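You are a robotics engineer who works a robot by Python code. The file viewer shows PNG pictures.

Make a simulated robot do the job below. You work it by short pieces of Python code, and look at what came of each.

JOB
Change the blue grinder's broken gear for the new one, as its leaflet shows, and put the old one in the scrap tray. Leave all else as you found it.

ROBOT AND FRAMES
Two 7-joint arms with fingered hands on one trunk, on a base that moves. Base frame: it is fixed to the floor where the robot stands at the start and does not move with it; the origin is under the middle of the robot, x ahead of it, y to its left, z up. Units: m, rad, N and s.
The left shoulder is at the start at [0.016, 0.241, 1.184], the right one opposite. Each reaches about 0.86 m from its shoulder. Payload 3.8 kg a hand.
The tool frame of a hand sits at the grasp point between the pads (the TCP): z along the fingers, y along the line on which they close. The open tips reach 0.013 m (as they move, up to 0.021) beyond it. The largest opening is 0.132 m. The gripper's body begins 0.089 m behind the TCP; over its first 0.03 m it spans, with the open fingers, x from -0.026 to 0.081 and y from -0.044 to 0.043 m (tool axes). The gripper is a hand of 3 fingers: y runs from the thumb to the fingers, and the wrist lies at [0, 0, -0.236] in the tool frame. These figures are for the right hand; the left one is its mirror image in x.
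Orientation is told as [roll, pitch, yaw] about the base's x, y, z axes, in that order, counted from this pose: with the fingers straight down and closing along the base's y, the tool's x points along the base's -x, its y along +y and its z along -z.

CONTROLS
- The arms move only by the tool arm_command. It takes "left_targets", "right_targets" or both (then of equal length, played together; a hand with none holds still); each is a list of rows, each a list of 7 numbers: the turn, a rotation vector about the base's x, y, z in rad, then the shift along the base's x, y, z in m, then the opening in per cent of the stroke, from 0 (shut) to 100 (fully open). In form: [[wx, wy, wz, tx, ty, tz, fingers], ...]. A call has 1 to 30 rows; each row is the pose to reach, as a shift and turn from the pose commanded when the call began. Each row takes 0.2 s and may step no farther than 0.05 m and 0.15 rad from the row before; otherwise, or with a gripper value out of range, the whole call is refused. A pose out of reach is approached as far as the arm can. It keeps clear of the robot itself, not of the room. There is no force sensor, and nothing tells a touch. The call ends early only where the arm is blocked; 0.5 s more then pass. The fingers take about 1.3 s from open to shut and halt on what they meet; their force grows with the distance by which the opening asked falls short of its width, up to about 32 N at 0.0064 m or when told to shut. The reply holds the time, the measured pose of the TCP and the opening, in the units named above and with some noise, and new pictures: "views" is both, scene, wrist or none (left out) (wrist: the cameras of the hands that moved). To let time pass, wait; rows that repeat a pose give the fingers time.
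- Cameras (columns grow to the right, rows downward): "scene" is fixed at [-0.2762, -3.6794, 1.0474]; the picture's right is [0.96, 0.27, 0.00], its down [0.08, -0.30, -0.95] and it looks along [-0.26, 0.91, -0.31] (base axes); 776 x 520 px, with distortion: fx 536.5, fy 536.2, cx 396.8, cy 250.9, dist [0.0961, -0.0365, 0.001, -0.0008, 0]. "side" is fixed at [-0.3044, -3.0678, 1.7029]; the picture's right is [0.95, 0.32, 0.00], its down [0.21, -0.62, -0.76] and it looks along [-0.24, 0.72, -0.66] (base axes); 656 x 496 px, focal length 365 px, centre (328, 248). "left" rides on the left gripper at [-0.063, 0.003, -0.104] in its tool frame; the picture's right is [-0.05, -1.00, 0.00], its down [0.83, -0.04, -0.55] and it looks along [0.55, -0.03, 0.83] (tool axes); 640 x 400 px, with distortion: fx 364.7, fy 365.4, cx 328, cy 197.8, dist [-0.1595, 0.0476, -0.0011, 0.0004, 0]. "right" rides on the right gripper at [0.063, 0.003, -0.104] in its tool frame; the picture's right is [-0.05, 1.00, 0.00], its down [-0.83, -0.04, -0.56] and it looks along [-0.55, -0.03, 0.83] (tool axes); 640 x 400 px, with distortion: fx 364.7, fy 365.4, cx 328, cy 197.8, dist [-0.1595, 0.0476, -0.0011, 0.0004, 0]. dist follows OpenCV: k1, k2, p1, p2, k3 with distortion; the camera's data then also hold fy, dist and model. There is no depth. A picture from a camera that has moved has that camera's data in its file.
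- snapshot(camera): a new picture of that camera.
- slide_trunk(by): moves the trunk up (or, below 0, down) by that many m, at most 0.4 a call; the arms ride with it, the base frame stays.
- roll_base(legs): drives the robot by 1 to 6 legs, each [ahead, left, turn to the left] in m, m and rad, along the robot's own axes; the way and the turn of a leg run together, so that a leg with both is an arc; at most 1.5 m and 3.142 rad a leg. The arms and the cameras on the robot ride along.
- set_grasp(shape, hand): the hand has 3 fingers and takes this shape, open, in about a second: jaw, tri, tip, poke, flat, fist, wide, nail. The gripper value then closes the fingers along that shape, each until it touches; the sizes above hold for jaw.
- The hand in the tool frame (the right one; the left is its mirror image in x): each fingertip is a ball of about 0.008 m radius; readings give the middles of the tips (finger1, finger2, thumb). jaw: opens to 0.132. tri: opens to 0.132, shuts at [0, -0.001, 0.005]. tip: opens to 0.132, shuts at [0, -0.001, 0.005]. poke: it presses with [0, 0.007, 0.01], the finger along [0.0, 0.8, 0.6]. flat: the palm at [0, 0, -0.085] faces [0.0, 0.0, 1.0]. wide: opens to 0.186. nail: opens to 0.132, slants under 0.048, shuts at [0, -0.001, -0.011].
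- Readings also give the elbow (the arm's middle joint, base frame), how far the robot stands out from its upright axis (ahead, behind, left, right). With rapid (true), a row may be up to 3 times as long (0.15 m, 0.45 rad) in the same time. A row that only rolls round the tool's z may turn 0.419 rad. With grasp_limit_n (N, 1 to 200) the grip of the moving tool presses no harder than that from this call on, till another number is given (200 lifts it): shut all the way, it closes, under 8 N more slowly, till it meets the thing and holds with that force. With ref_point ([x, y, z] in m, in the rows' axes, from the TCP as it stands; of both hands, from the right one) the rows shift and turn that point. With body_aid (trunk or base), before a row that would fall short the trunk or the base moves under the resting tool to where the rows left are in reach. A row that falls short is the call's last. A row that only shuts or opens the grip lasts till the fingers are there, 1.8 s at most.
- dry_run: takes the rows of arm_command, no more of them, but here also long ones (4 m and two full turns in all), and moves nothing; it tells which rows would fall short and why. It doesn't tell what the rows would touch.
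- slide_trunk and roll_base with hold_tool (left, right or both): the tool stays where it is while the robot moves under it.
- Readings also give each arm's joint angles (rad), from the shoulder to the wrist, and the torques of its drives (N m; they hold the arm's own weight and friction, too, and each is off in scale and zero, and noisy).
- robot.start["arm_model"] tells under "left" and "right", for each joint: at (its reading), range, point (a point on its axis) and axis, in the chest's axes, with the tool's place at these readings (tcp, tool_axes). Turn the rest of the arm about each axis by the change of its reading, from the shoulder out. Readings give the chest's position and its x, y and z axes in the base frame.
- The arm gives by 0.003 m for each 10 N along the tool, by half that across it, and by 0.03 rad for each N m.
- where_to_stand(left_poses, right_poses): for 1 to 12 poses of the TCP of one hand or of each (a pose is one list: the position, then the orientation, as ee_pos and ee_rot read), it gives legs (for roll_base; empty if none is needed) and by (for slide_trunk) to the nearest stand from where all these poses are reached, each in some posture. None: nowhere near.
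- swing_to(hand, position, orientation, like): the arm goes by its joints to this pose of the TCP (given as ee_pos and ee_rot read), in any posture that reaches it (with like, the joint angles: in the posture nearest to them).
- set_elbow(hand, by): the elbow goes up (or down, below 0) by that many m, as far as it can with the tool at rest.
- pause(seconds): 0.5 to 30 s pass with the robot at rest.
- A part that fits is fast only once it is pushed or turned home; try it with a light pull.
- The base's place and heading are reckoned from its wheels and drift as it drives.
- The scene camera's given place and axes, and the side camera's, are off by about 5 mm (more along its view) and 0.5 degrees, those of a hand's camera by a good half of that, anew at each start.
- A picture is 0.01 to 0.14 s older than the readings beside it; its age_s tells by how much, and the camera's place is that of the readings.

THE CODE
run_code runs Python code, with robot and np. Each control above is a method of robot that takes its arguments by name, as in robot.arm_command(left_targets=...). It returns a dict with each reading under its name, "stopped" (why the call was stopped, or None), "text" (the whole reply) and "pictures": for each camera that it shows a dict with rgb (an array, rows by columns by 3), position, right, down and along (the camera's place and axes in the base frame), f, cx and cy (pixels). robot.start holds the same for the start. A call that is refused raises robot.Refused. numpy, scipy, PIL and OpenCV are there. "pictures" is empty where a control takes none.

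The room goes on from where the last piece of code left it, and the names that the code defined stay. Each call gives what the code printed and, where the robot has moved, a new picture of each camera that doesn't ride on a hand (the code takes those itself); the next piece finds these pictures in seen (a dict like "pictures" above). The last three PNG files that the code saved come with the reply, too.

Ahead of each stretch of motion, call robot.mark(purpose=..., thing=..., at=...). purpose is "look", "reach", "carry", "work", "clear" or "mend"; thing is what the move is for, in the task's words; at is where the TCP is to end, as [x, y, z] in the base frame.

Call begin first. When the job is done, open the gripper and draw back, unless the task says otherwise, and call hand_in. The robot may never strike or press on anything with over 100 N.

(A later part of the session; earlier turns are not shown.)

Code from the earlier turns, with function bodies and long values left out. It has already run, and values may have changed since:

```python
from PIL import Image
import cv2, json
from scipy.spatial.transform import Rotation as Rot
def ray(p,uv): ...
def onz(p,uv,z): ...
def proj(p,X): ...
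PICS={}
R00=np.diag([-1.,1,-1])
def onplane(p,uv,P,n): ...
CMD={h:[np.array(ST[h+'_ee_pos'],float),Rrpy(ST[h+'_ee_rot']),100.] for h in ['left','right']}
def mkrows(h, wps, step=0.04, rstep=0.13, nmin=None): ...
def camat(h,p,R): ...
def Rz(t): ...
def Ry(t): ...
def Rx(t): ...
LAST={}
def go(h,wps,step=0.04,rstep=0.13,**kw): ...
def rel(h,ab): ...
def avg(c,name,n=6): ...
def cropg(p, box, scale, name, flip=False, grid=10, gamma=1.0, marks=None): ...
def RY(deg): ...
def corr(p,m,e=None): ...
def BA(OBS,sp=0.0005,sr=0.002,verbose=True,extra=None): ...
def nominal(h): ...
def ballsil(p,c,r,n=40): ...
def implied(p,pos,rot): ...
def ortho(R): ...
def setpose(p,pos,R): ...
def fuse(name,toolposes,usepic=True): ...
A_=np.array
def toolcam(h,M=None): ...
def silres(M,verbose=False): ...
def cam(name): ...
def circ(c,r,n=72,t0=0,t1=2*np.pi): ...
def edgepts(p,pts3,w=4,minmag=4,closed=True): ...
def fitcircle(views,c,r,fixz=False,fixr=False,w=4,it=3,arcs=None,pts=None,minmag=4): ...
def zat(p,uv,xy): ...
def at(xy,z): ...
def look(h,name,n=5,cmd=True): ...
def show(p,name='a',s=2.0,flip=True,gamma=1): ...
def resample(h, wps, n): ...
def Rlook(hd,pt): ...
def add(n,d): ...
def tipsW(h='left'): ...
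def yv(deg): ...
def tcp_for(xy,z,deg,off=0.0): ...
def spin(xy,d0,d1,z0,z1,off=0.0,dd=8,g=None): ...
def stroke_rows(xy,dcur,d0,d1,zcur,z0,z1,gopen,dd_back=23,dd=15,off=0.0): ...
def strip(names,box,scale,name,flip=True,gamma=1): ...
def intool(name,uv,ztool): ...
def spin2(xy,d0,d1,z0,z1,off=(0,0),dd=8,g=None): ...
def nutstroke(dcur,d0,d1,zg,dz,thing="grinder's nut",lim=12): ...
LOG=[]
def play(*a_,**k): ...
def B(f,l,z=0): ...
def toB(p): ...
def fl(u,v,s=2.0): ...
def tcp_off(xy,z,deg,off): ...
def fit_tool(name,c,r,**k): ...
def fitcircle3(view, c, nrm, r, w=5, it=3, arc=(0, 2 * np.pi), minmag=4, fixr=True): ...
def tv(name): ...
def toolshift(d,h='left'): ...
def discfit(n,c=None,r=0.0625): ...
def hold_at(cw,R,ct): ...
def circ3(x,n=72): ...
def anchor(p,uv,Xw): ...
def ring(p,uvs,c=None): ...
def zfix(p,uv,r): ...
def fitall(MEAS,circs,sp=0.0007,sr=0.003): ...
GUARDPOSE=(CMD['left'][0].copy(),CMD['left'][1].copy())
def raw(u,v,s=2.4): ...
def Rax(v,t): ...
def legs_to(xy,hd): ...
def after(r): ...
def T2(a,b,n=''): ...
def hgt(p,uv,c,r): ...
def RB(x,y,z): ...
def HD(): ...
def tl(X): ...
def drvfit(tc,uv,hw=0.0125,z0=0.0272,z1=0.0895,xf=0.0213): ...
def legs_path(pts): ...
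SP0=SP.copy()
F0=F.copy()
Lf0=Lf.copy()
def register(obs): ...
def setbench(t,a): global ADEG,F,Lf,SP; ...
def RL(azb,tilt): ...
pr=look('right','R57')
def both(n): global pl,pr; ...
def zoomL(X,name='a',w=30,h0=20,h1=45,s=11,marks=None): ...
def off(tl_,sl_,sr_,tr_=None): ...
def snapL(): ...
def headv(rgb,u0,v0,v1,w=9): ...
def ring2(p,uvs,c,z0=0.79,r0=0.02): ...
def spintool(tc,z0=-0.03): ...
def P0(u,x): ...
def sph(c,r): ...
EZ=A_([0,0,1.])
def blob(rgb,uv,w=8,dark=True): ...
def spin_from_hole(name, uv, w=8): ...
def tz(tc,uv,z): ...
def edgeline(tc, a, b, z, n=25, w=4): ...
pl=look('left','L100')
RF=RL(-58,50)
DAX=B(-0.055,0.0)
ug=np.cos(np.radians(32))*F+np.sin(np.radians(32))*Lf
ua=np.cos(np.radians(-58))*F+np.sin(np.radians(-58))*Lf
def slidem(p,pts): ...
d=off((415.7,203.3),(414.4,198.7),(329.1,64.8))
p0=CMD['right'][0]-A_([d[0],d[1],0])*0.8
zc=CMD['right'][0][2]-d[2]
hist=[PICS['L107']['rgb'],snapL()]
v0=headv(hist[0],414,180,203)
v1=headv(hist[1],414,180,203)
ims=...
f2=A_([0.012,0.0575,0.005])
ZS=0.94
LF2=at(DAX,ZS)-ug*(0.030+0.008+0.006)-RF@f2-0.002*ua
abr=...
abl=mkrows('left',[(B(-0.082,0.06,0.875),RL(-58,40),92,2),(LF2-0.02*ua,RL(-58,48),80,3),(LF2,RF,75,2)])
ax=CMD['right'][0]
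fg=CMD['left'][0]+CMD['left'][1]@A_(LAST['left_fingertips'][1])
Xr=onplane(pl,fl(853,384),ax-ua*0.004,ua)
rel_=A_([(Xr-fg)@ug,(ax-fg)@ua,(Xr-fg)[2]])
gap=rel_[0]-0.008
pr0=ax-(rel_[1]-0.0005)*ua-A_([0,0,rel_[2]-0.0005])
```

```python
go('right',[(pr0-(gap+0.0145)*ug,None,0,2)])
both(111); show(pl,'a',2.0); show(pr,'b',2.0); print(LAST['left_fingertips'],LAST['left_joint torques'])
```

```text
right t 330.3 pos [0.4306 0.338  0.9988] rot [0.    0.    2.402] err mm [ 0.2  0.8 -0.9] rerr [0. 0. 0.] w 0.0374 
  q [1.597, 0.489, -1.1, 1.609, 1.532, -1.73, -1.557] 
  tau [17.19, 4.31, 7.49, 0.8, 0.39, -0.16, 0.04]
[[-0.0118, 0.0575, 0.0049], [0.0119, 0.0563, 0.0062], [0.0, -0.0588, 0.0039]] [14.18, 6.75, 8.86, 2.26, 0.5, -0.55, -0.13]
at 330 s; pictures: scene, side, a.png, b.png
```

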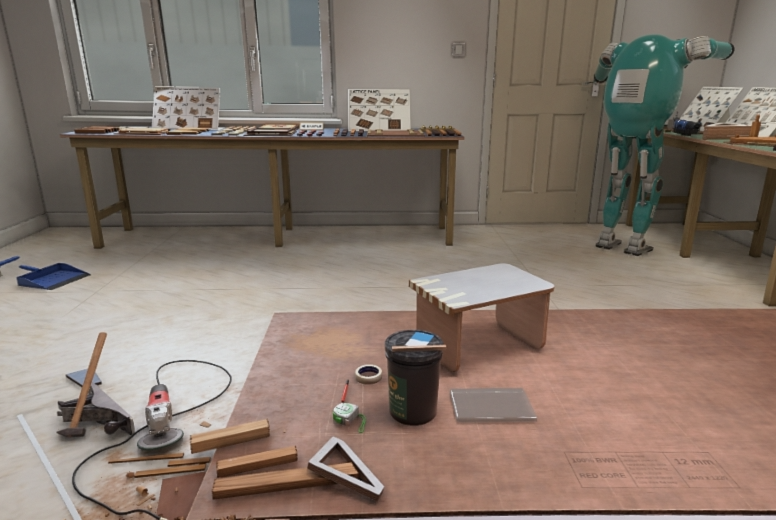

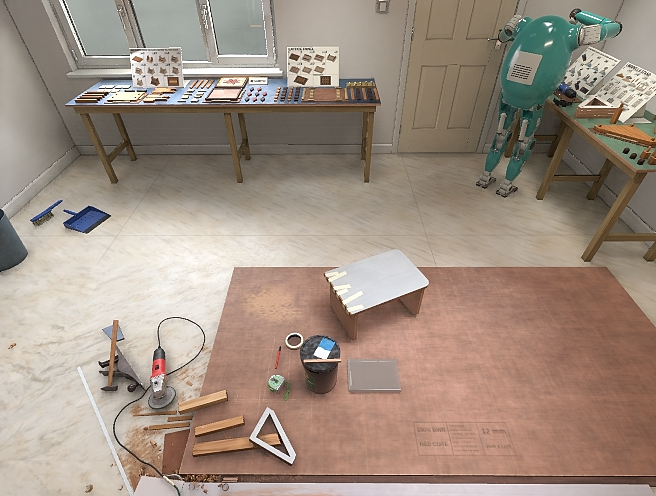

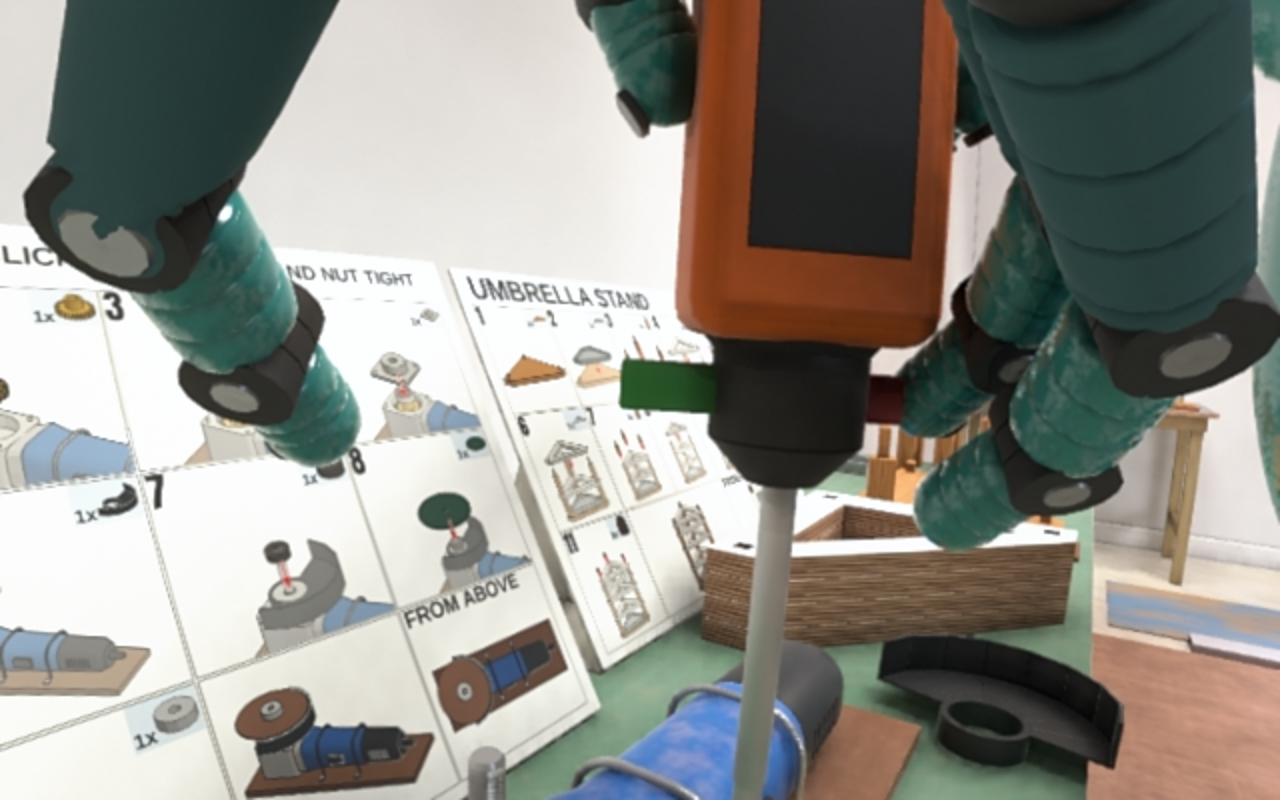

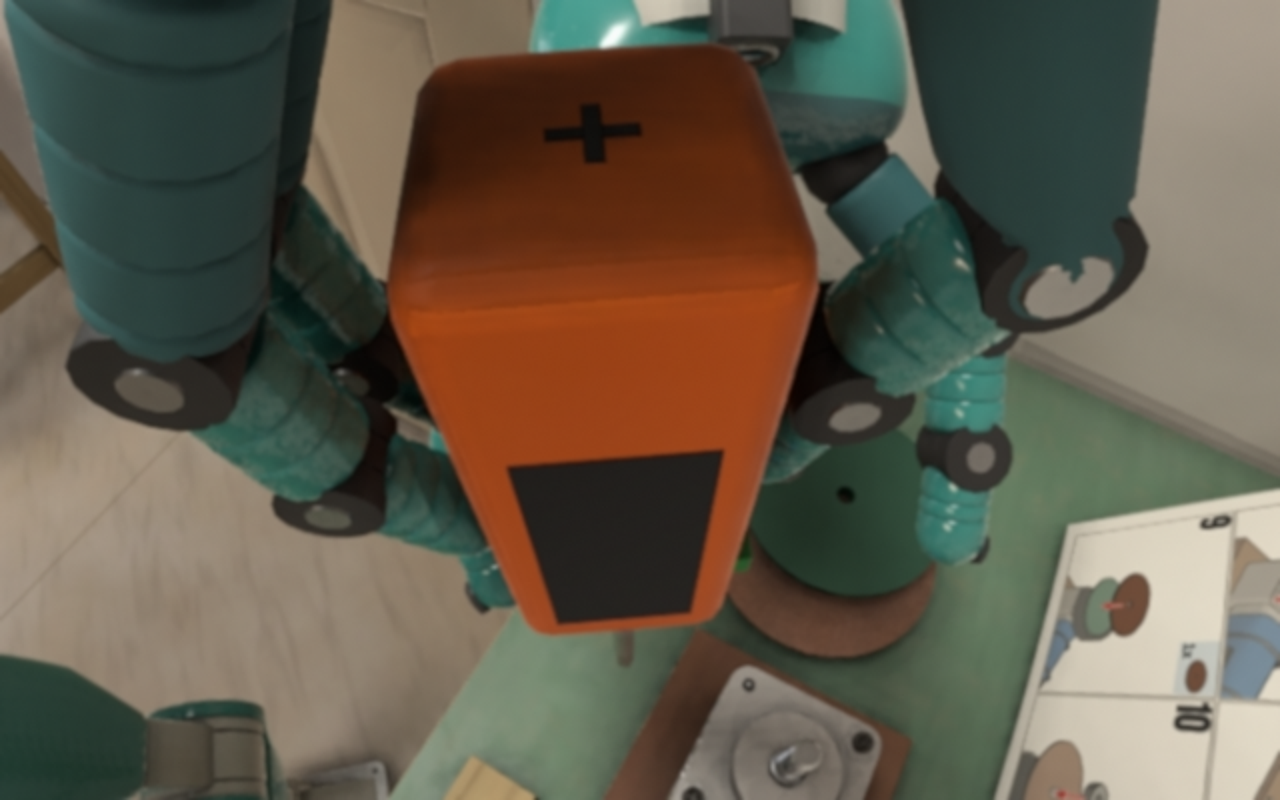

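```python
for k in('L38','L39','L40','L41','L42','L43'):
    p=PICS[k]; print(k,np.round((p['position']-SP0)@A_([F0,Lf0,EZ]).T,3),p.get('tips'))
im=np.vstack([np.hstack([PICS[k]['rgb'][::-1,::-1] for k in ks]) for ks in(('L38','L39'),('L40','L41'),('L42','L43'))]); Image.fromarray(im).save('a.png')
for e in LOG:
    if 125<e['time']<152: print(e['time'],np.round((e['cmdL'][0]-SP0)@A_([F0,Lf0,EZ]).T,4),np.round(Rot.from_matrix(R00.T@e['cmdL'][1]).as_rotvec(),2),e['cmdL'][2],e['left_width'],e['left_ee_pos'][2],e['left_joint torques'][:3])
```

```text
L38 [-0.064 -0.01   0.955] [[-0.0119, 0.062, 0.0043], [0.0127, 0.062, 0.0051], [0.0005, -0.0632, 0.0037]]
L39 [-0.064 -0.009  0.913] [[-0.0118, 0.0517, 0.0049], [0.0115, 0.0529, 0.0056], [0.0001, -0.0529, 0.0048]]
L40 [-0.063 -0.009  0.922] [[-0.0118, 0.0517, 0.0049], [0.0115, 0.0529, 0.0056], [0.0001, -0.0529, 0.0048]]
L41 [-0.157 -0.298  0.866] [[-0.0118, 0.0516, 0.0063], [0.0122, 0.0525, 0.0062], [0.0001, -0.0529, 0.0048]]
L42 [-0.157 -0.298  0.846] [[-0.0125, 0.0604, 0.0057], [0.0126, 0.0591, 0.0038], [0.0002, -0.0618, 0.003]]
L43 [ 0.251 -0.017  1.206] [[-0.0114, 0.0746, 0.0054], [0.0115, 0.074, 0.0044], [0.0001, -0.0747, 0.0042]]
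129.9 [-0.095 -0.352  0.77 ] [-0.   -0.   -1.88] 0.0 0.0212 0.7715 [14.95, 3.25, 6.01]
131.0 [-0.104  -0.352   0.7368] [-0.   -0.   -1.88] 0.0 0.0212 0.7376 [14.61, 2.13, 5.79]
132.1 [-0.104  -0.352   0.7368] [-0.   -0.   -1.88] 30.0 0.0387 0.7376 [15.03, 2.84, 5.76]
135.4 [ 0.     -0.0196  0.85  ] [-0.03 -0.18  2.83] 82.0 0.1062 0.8515 [11.28, 11.85, 7.89]
136.3 [ 0.     -0.019   0.8088] [-0.03 -0.18  2.83] 84.0 0.1099 0.8097 [12.25, 10.86, 7.79]
138.4 [ 0.     -0.019   0.8088] [-0.03 -0.18  2.83] 0.0 0.0884 0.8086 [11.7, 12.24, 7.8]
139.7 [-0.     -0.02    0.8188] [-0.03 -0.18  2.83] 0.0 0.088 0.8182 [13.23, 13.43, 9.96]
143.0 [-0.0976 -0.323   0.762 ] [-0.01 -0.2   3.05] 0.0 0.0879 0.7617 [14.78, 4.1, 7.52]
143.9 [-0.0976 -0.323   0.7418] [-0.01 -0.2   3.05] 0.0 0.0879 0.7424 [14.59, 3.14, 6.92]
145.4 [-0.0976 -0.323   0.7418] [-0.01 -0.2   3.05] 80.0 0.1045 0.7422 [14.51, 3.87, 6.51]
151.6 [ 0.29 -0.02  1.09] [-0.14 -0.87 -0.29] 100.0 0.131 1.0902 [16.19, 8.15, 6.61]
at 330 s; pictures: a.png
```

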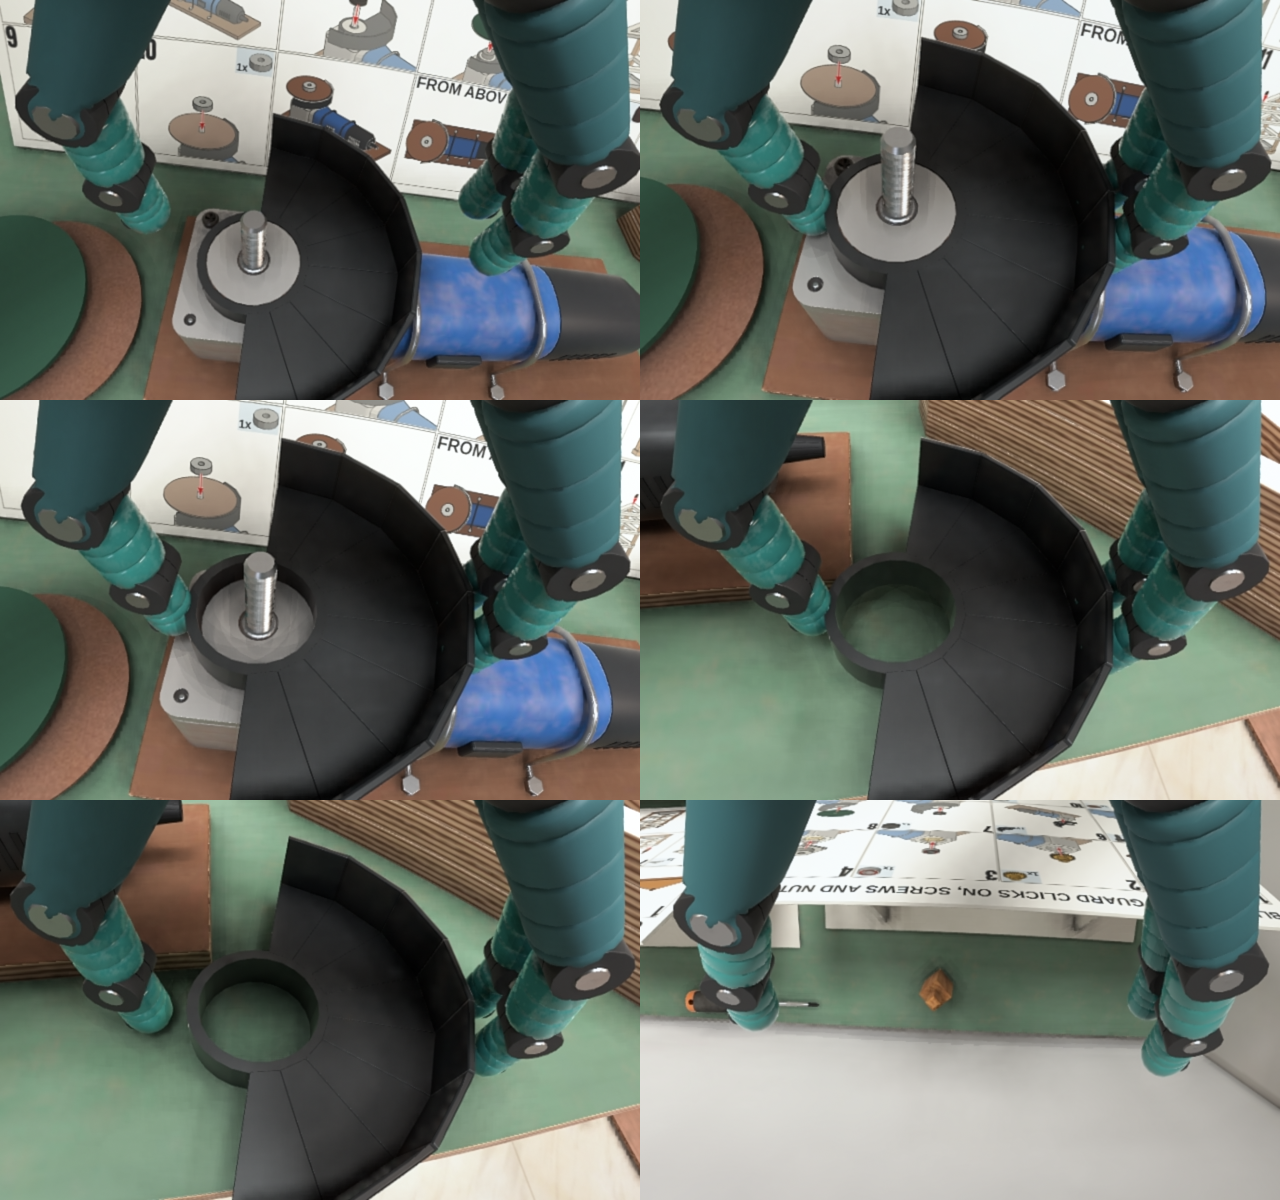

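```python
DA=ADEG-17.75
RGP=Rz(np.radians(DA))@GUARDPOSE[1]; PGP=B(-0.0976+0.001,-0.323-0.0007,0.7418)
print(toB(A_(GUARDPOSE[0])) , (GUARDPOSE[0]-SP0)@A_([F0,Lf0,EZ]).T)
p1=CMD['right'][0]
abr=mkrows('right',[(p1+0.012*ug,None,0,1),(p1+0.012*ug+0.035*ua+A_([0,0,0.003]),None,0,1),(B(0.03,-0.2,1.035),RY(125),0,5),(B(0.08,-0.52,1.04),RY(95),0,8)])
abl=mkrows('left',[(None,None,80,3),(B(-0.07,-0.03,0.93),RL(-48,38),80,3),(B(-0.085,-0.2,0.875),RL(-25,12),80,5),(at(PGP,0.815),RGP,80,4),(at(PGP,0.785),RGP,80,1)])
print(len(abl),len(abr))
print(robot.dry_run(left_targets=rel('left',abl+[(at(PGP,0.76),RGP,80),(PGP,RGP,80)]),right_targets=rel('right',abr+[abr[-1]]*(len(abl)+2-len(abr))))['text'])
```

```text
[-0.1099 -0.3184  0.7418] [-0.0976 -0.323   0.7418]
16 15
every row is in reach
left fingertips at the last pose, as now bent (base frame): [[0.48, -0.035, 0.745], [0.504, -0.033, 0.744], [0.487, 0.081, 0.731]]
right fingertips at the last pose, as now bent (base frame): [[0.686, -0.132, 1.035], [0.683, -0.108, 1.035], [0.737, -0.115, 1.037]]
at 330 s; pictures: scene, side
```

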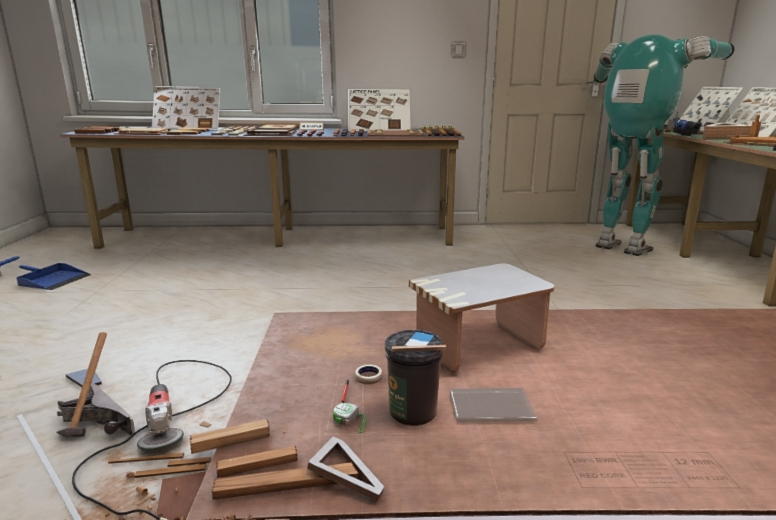

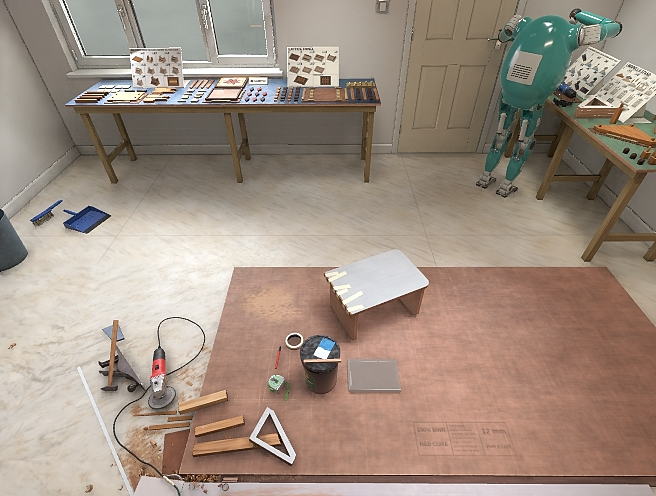

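```python
robot.mark(purpose='reach',thing="grinder's guard",at=list(map(float,PGP)))
play(left=abl,right=abr)
pl=look('left','L112'); show(pl,'a',2.0); print(toB(A_(LAST['left_elbow'])),toB(A_(LAST['right_elbow'])))
p42=cam('L42'); c42=fitcircle3(p42,A_(SP0)-0.093*F0-0.303*Lf0+[0,0,0.7355],EZ,0.0213,w=8,it=4)
print(c42,(c42[0][:3]-SP0)@A_([F0,Lf0,EZ]).T)
x,m=fitcircle3(pl,B(-0.092,-0.3037,0.7355),EZ,0.0213,w=8,it=4); print(toB(x[:3]),x[3:],m)
cropg(pl,(290,30,480,230),5,'b',flip=True,grid=20,gamma=0.55,marks=[proj(pl,circ3(x,36))])
```

```text
left t 334.0 pos [0.4921 0.0254 0.787 ] rot [ 0.129  0.    -3.098] err mm [2.6 1.1 2. ] rerr [ 0.001  0.    -0.002] w 0.1038 
  q [1.23, -0.129, -1.396, 1.508, -2.035, 1.499, 2.471] 
  tau [9.71, -1.21, 7.57, 4.19, 0.12, -0.18, -0.15]
right t 334.0 pos [ 0.7109 -0.1185  1.0407] rot [-0.001  0.     1.655] err mm [-1.5 -1.2  0.7] rerr [ 0.    -0.001 -0.003] w 0.0369 
  q [1.059, 2.47, -1.133, 2.354, 2.056, -1.201, -2.072] 
  tau [2.18, 6.72, 5.01, -3.16, 0.05, 0.03, 0.03]
[-0.2392 -0.0375  1.0275] [-0.1201 -0.7224  1.3702]
(array([ 0.4752,  0.0459,  0.7382, -0.0074, -0.074 ,  0.0213]), np.float64(0.05460540248698742)) [-0.0916 -0.3038  0.7382]
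[-0.0933 -0.303   0.7368] [-0.0267 -0.0728  0.0213] 0.06122830499127874
at 334 s; pictures: scene, side, a.png, b.png
```

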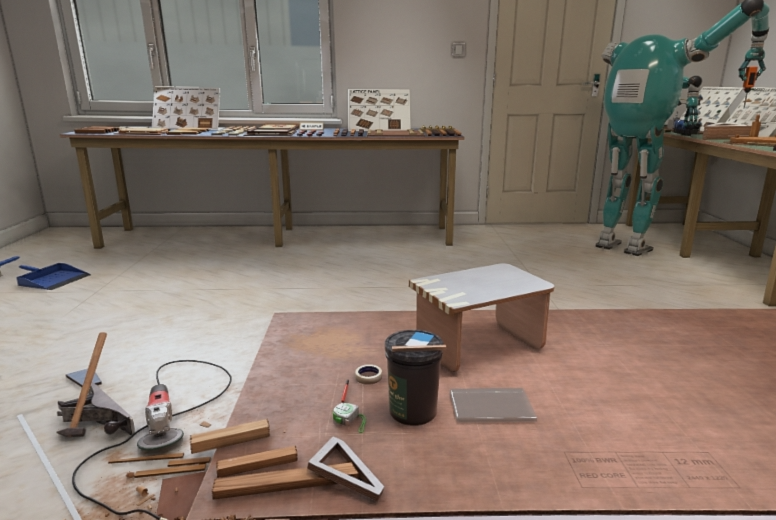

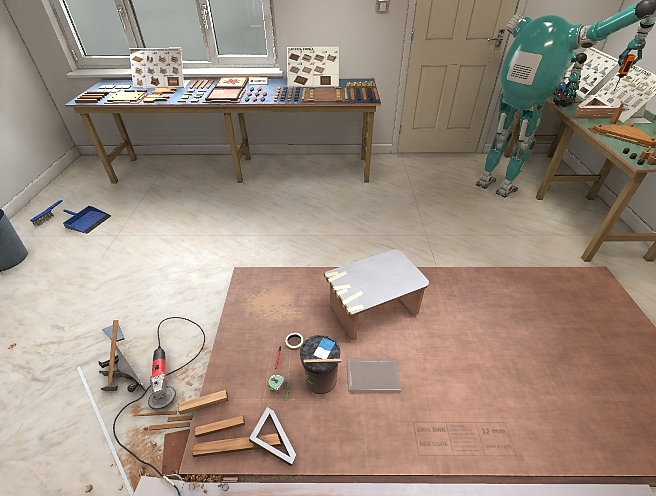

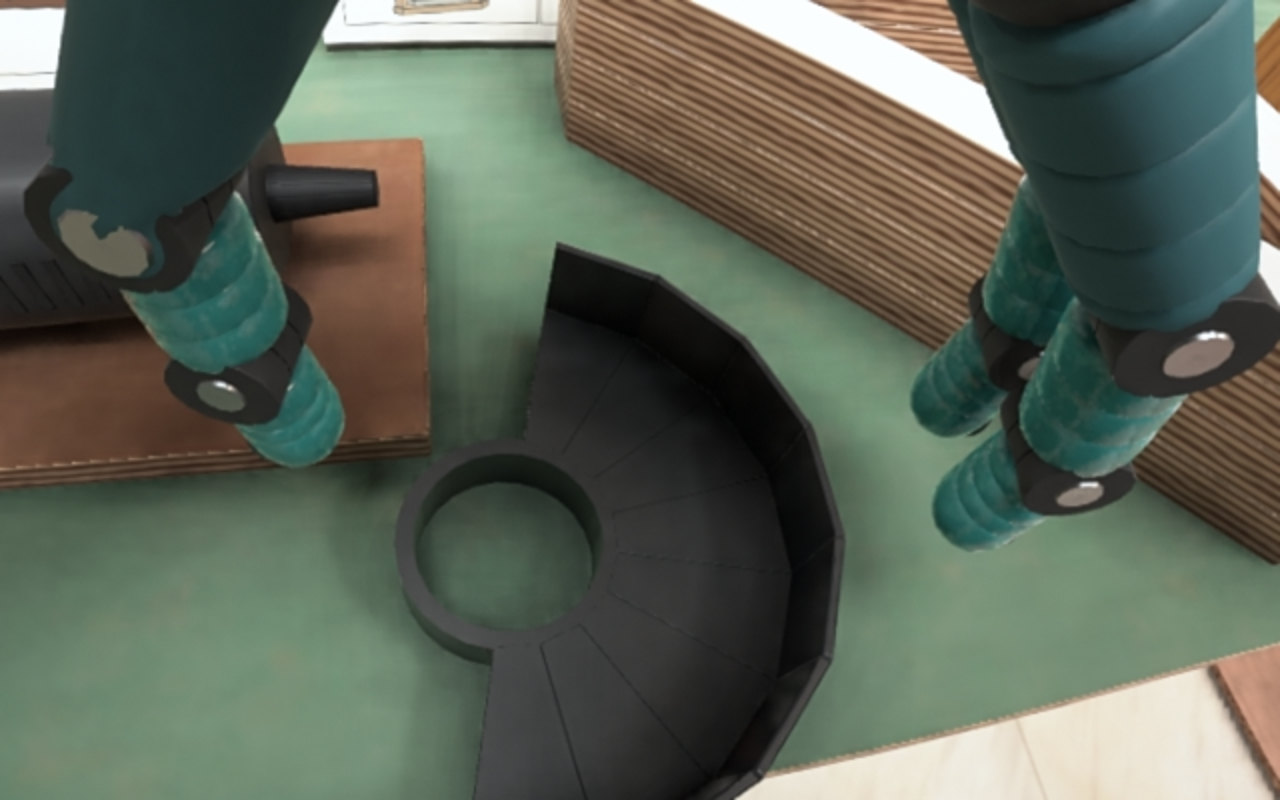

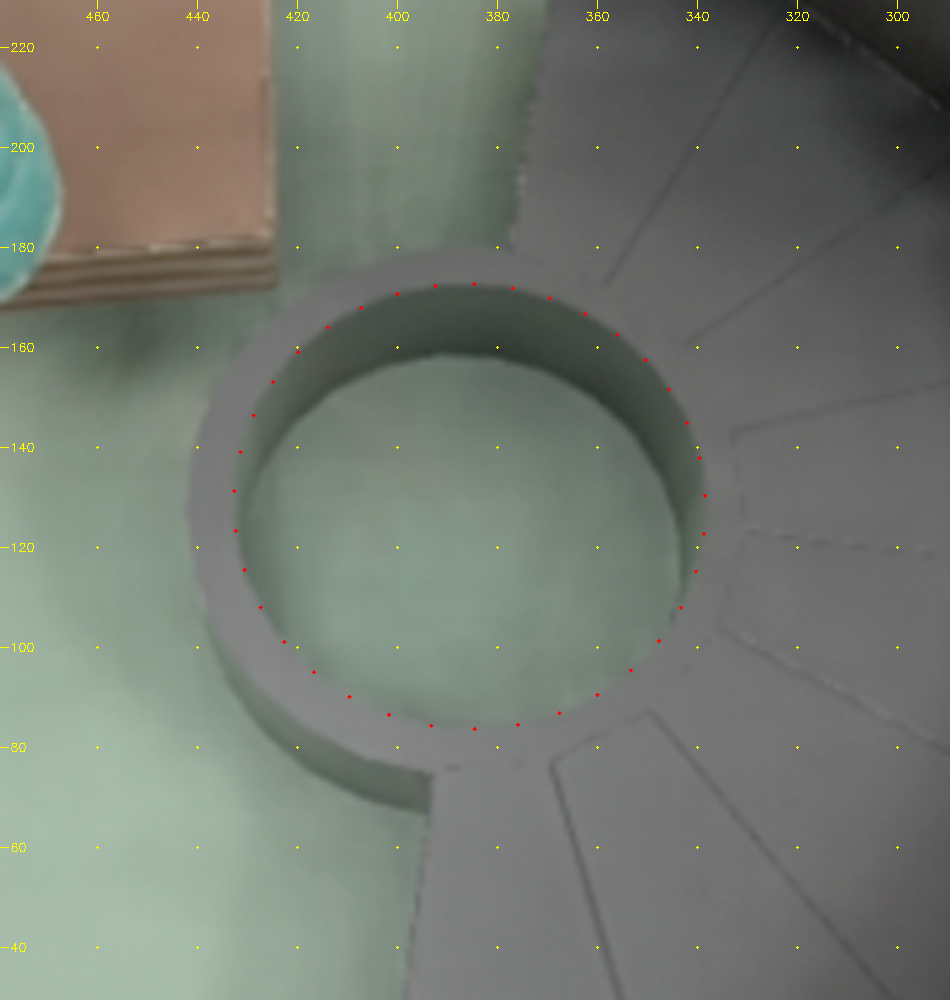

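```python
show(PICS['L112'],'a',2.0)
show(PICS['L41'],'b',2.0)
show(PICS['L42'],'c',2.0)
print(PGP,toB(PGP),RGP)
```

```text
[0.4895 0.0243 0.7418] [-0.0966 -0.3237  0.7418] [[ 0.999   0.0451  0.0059]
 [ 0.0454 -0.9905 -0.1295]
 [ 0.      0.1296 -0.9916]]
at 334 s; pictures: a.png, b.png, c.png
```

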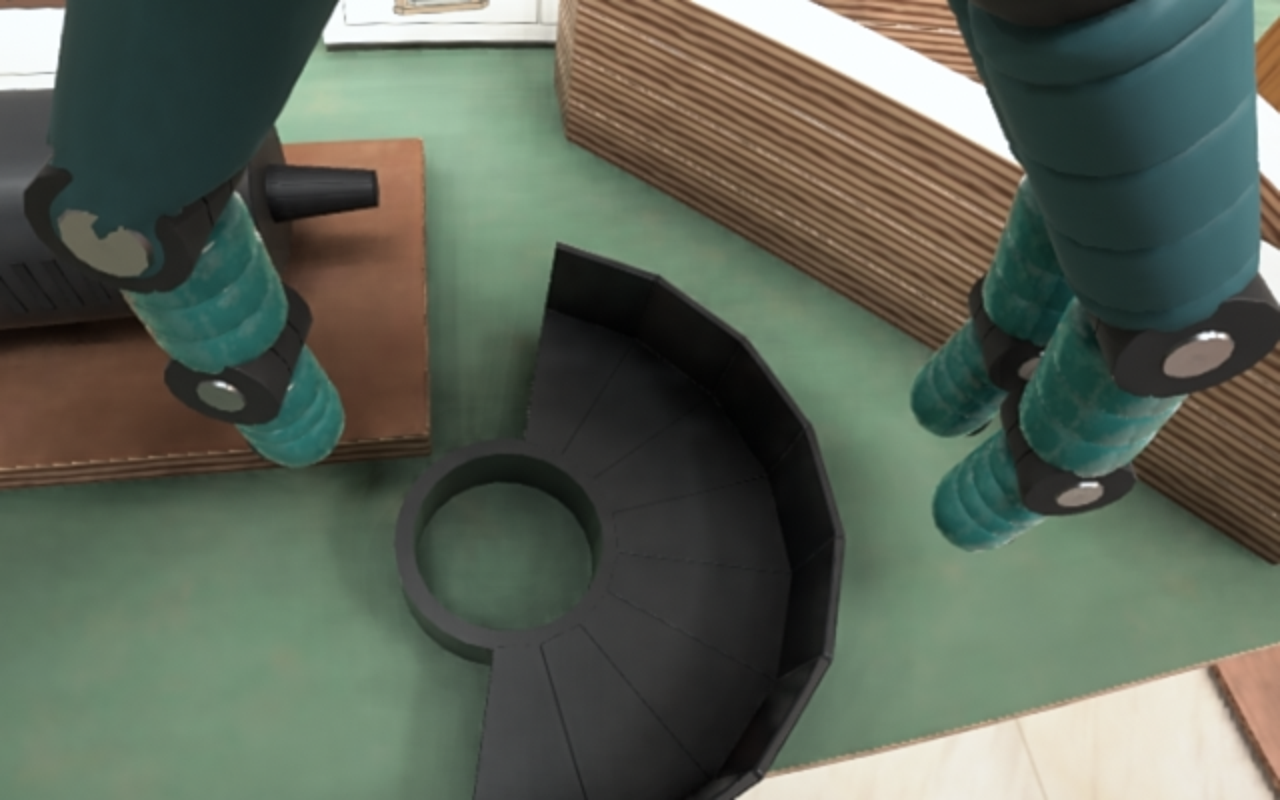

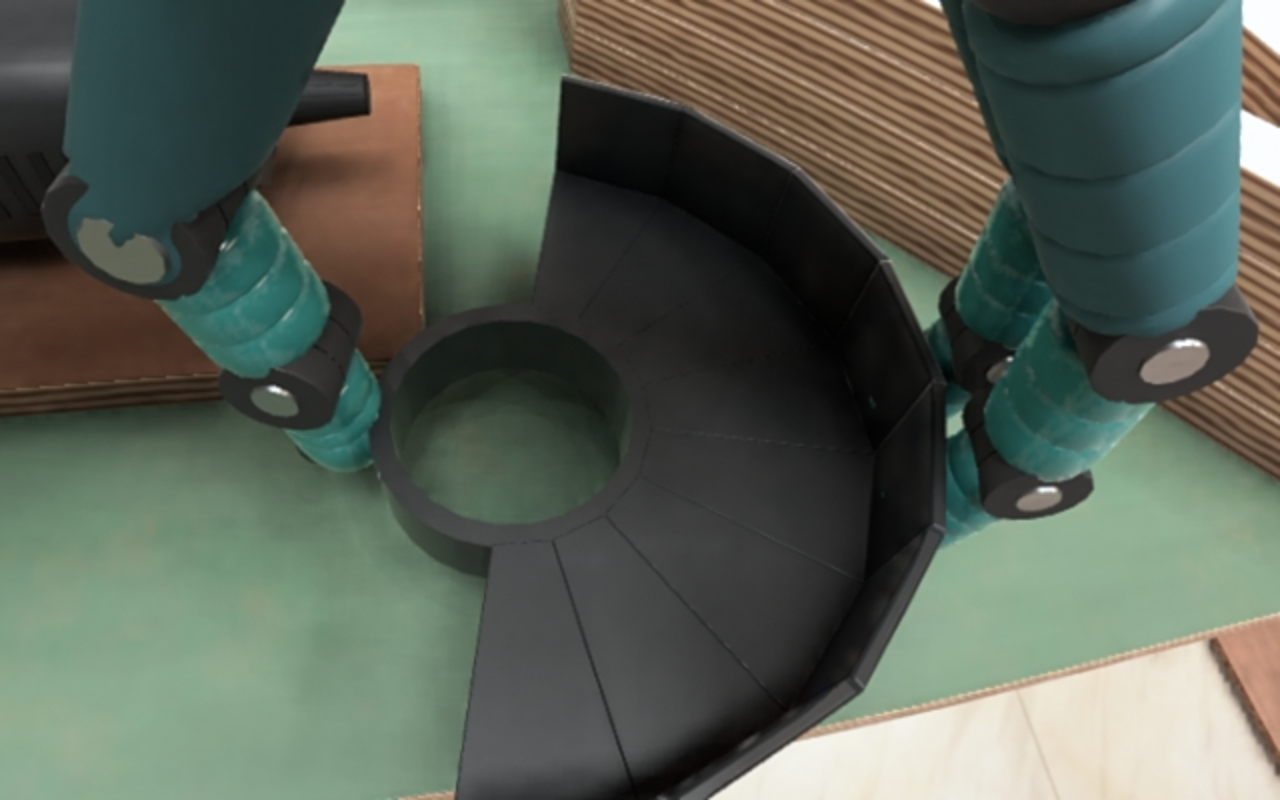

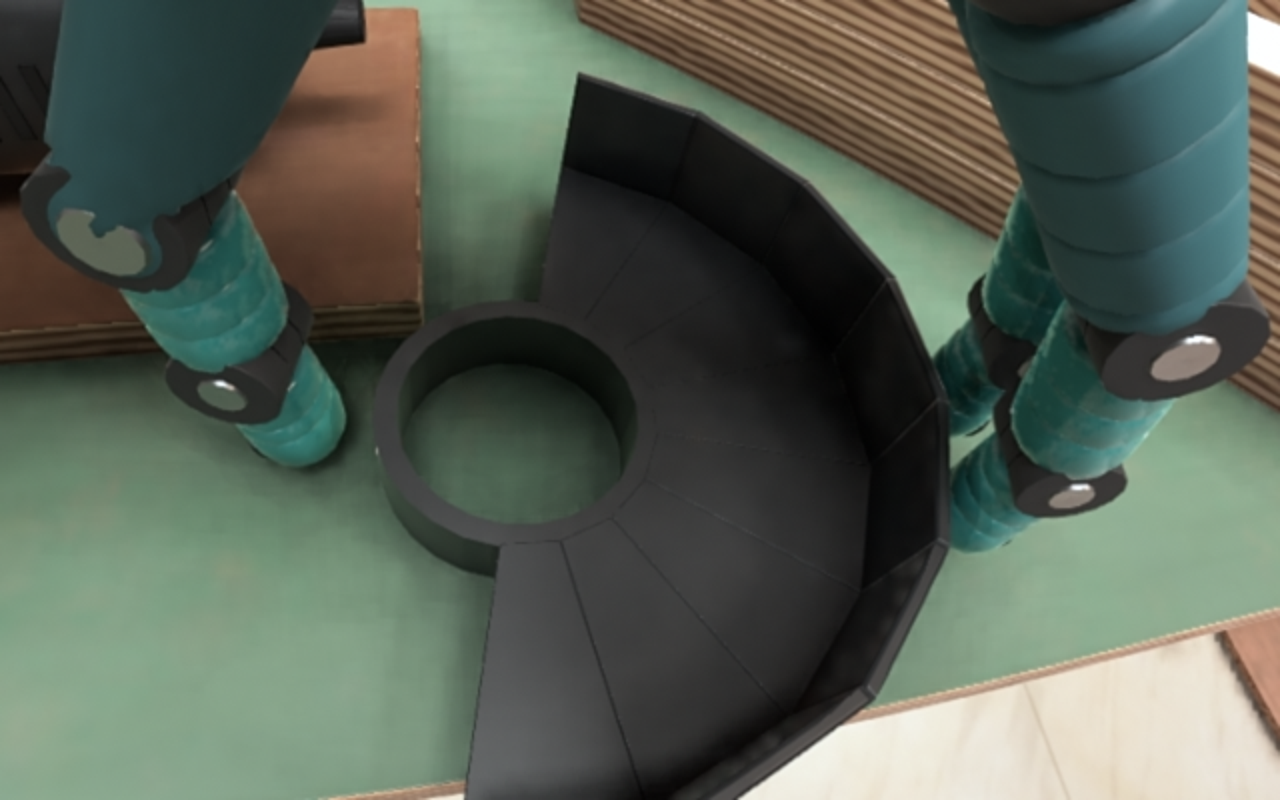

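```python
def guardfit(p,uv0,z0,name=None):
    c0=onz(p,uv0,z0)
    x,res=fitcircle3(p,c0,A_([0,0,1.]),0.0213,w=6)
    return x,res
for nm,uv,z in(('L42',fl(518,420),0.7368),('L112',fl(508,542),0.7368)):
    p=cam(nm); x,res=guardfit(p,uv,z); print(nm,x,res, 'tcp',PICS[nm].keys())
    cropg(p,(250,60,480,280),4,'a' if nm=='L42' else 'b',flip=True,gamma=0.6,marks=[proj(p,circ3(x))])
p=cam('L112'); 
# wall ends / vertices
for nm,pts in(('L42',[(578,73),(697,110),(807,180),(891,276),(946,400),(947,545),(872,697)]),('L112',[(557,243),(658,274),(746,339),(811,425),(843,533),(831,657),(762,777)])):
    p=cam(nm); print(nm,[np.round(toB(onz(p,fl(*u),0.7585)),4).tolist() for u in pts])
print(LAST['left_ee_pos'],LAST['left_ee_rot'],LAST['left_joint angles'])
```

```text
L42 [ 0.4752  0.0459  0.7382 -0.0074 -0.074   0.0213] 0.05459012679348563 tcp dict_keys(['position', 'right', 'down', 'along', 'f', 'cx', 'cy', 'fy', 'dist', 'model', 'age_s', 'rgb', 'raw', 'tool', 'tips'])
L112 [ 0.4871  0.0451  0.7368 -0.0267 -0.0728  0.0213] 0.06037372241847819 tcp dict_keys(['position', 'right', 'down', 'along', 'f', 'cx', 'cy', 'fy', 'dist', 'model', 'age_s', 'rgb', 'raw', 'tool', 'tips'])
L42 [[-0.0308, -0.3152, 0.7585], [-0.0432, -0.3396, 0.7585], [-0.0653, -0.3583, 0.7585], [-0.0914, -0.3674, 0.7585], [-0.1189, -0.3675, 0.7585], [-0.1436, -0.3576, 0.7585], [-0.1626, -0.3392, 0.7585]]
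L112 [[-0.0237, -0.3217, 0.7585], [-0.036, -0.346, 0.7585], [-0.0582, -0.3635, 0.7585], [-0.0837, -0.3723, 0.7585], [-0.1103, -0.371, 0.7585], [-0.1348, -0.36, 0.7585], [-0.1532, -0.3408, 0.7585]]
[0.4921, 0.0254, 0.787] [0.129, 0.0, -3.098] [1.23, -0.129, -1.396, 1.508, -2.035, 1.499, 2.471]
at 334 s; pictures: a.png, b.png
```

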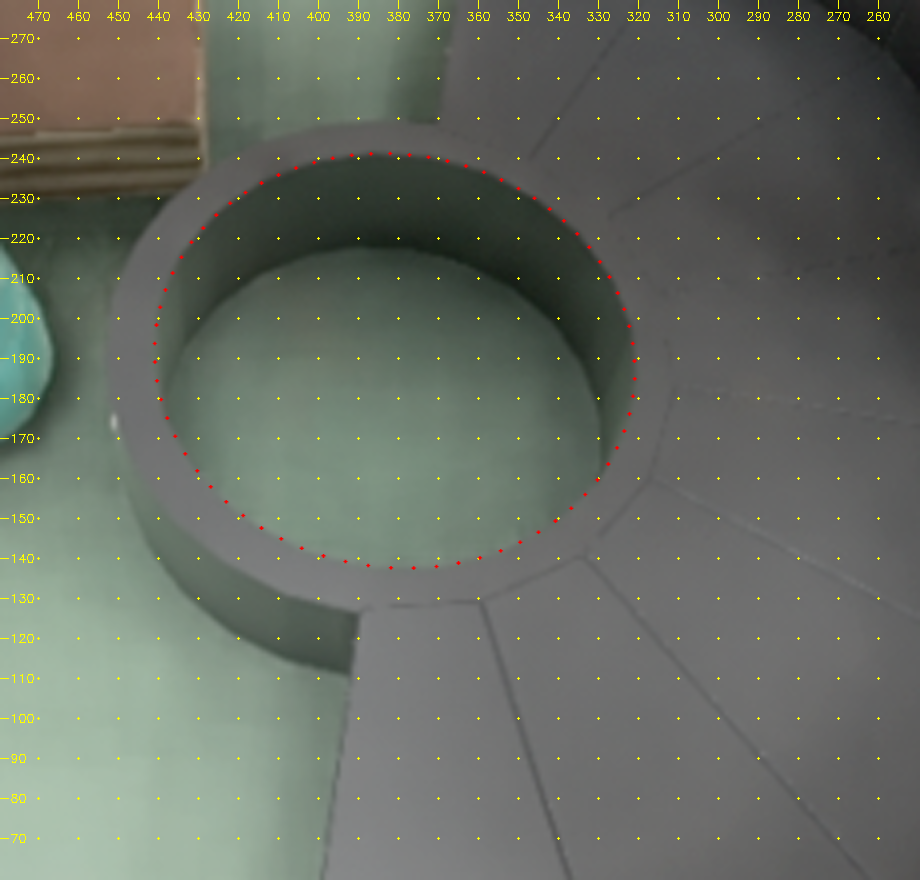

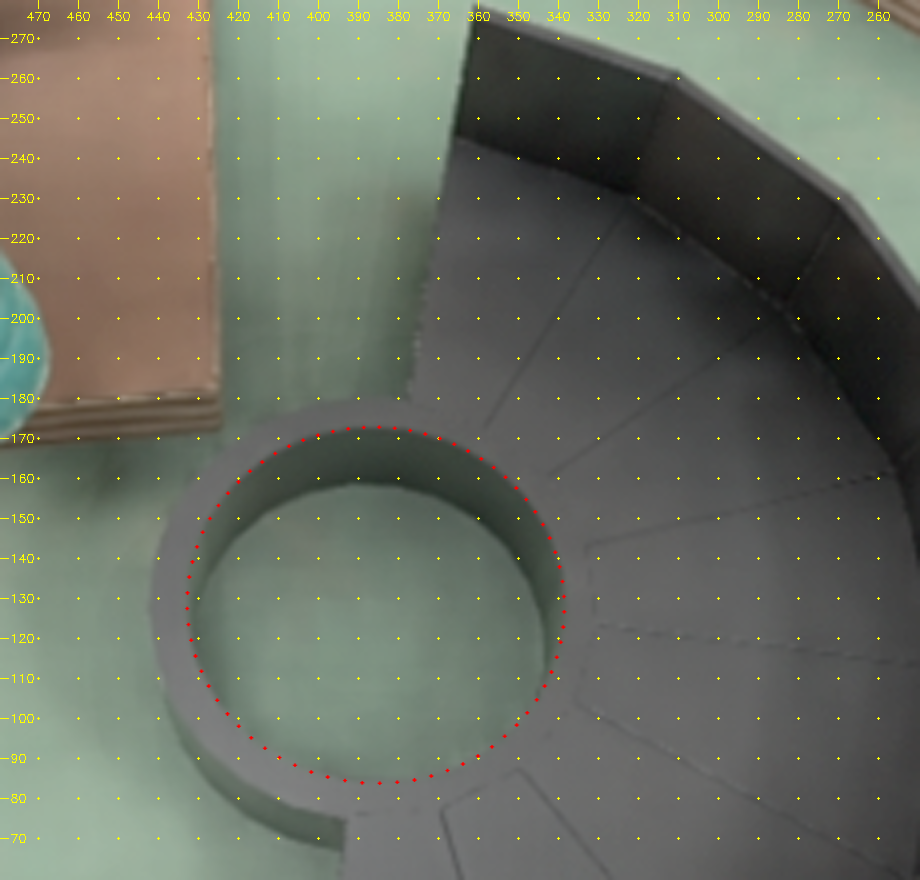

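```python
for nm,uv in(('L42',fl(518,420)),('L41',fl(512,420)),('L40',fl(512,420)),('L39',fl(512,420))):
    if nm not in PICS: continue
    t=tv(nm); 
    o,d=ray(t,uv); c0=o+d*((0.003-o[2])/d[2])
    x,res=fitcircle3(t,c0,A_([0,0,1.]),0.0213,w=8); print(nm,np.round(x,4),res,PICS[nm]['tool'][0],PICS[nm]['tips'])
print(PICS['L112']['tool'])
show(PICS['L38'],'a',2.0,gamma=0.7); show(PICS['L39'],'b',2.0,gamma=0.7); show(PICS['L40'],'c',2.0,gamma=0.7)
```

```text
L42 [ 0.002  -0.0198  0.0015  0.0155 -0.2071  0.0213] 0.05634108287663406 [0.4749 0.0264 0.7423] [[-0.0125, 0.0604, 0.0057], [0.0126, 0.0591, 0.0038], [0.0002, -0.0618, 0.003]]
L41 [ 0.0019 -0.0212  0.002   0.0037 -0.1214  0.0213] 0.06863614938549742 [0.4747 0.026  0.7622] [[-0.0118, 0.0516, 0.0063], [0.0122, 0.0525, 0.0062], [0.0001, -0.0529, 0.0048]]
L40 [ 0.002  -0.021   0.003   0.0302 -0.1279  0.0213] 0.09459871935414872 [0.4756 0.3442 0.8185] [[-0.0118, 0.0517, 0.0049], [0.0115, 0.0529, 0.0056], [0.0001, -0.0529, 0.0048]]
L39 [ 0.0027 -0.0212  0.0037 -0.0005 -0.1303  0.0213] 0.03450545903116442 [0.4747 0.3438 0.8092] [[-0.0118, 0.0517, 0.0049], [0.0115, 0.0529, 0.0056], [0.0001, -0.0529, 0.0048]]
(array([0.4912, 0.0245, 0.7862]), array([[ 0.999 ,  0.0445,  0.0062],
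       [ 0.0449, -0.9907, -0.1286],
       [ 0.0004,  0.1287, -0.9917]]))
at 334 s; pictures: a.png, b.png, c.png
```

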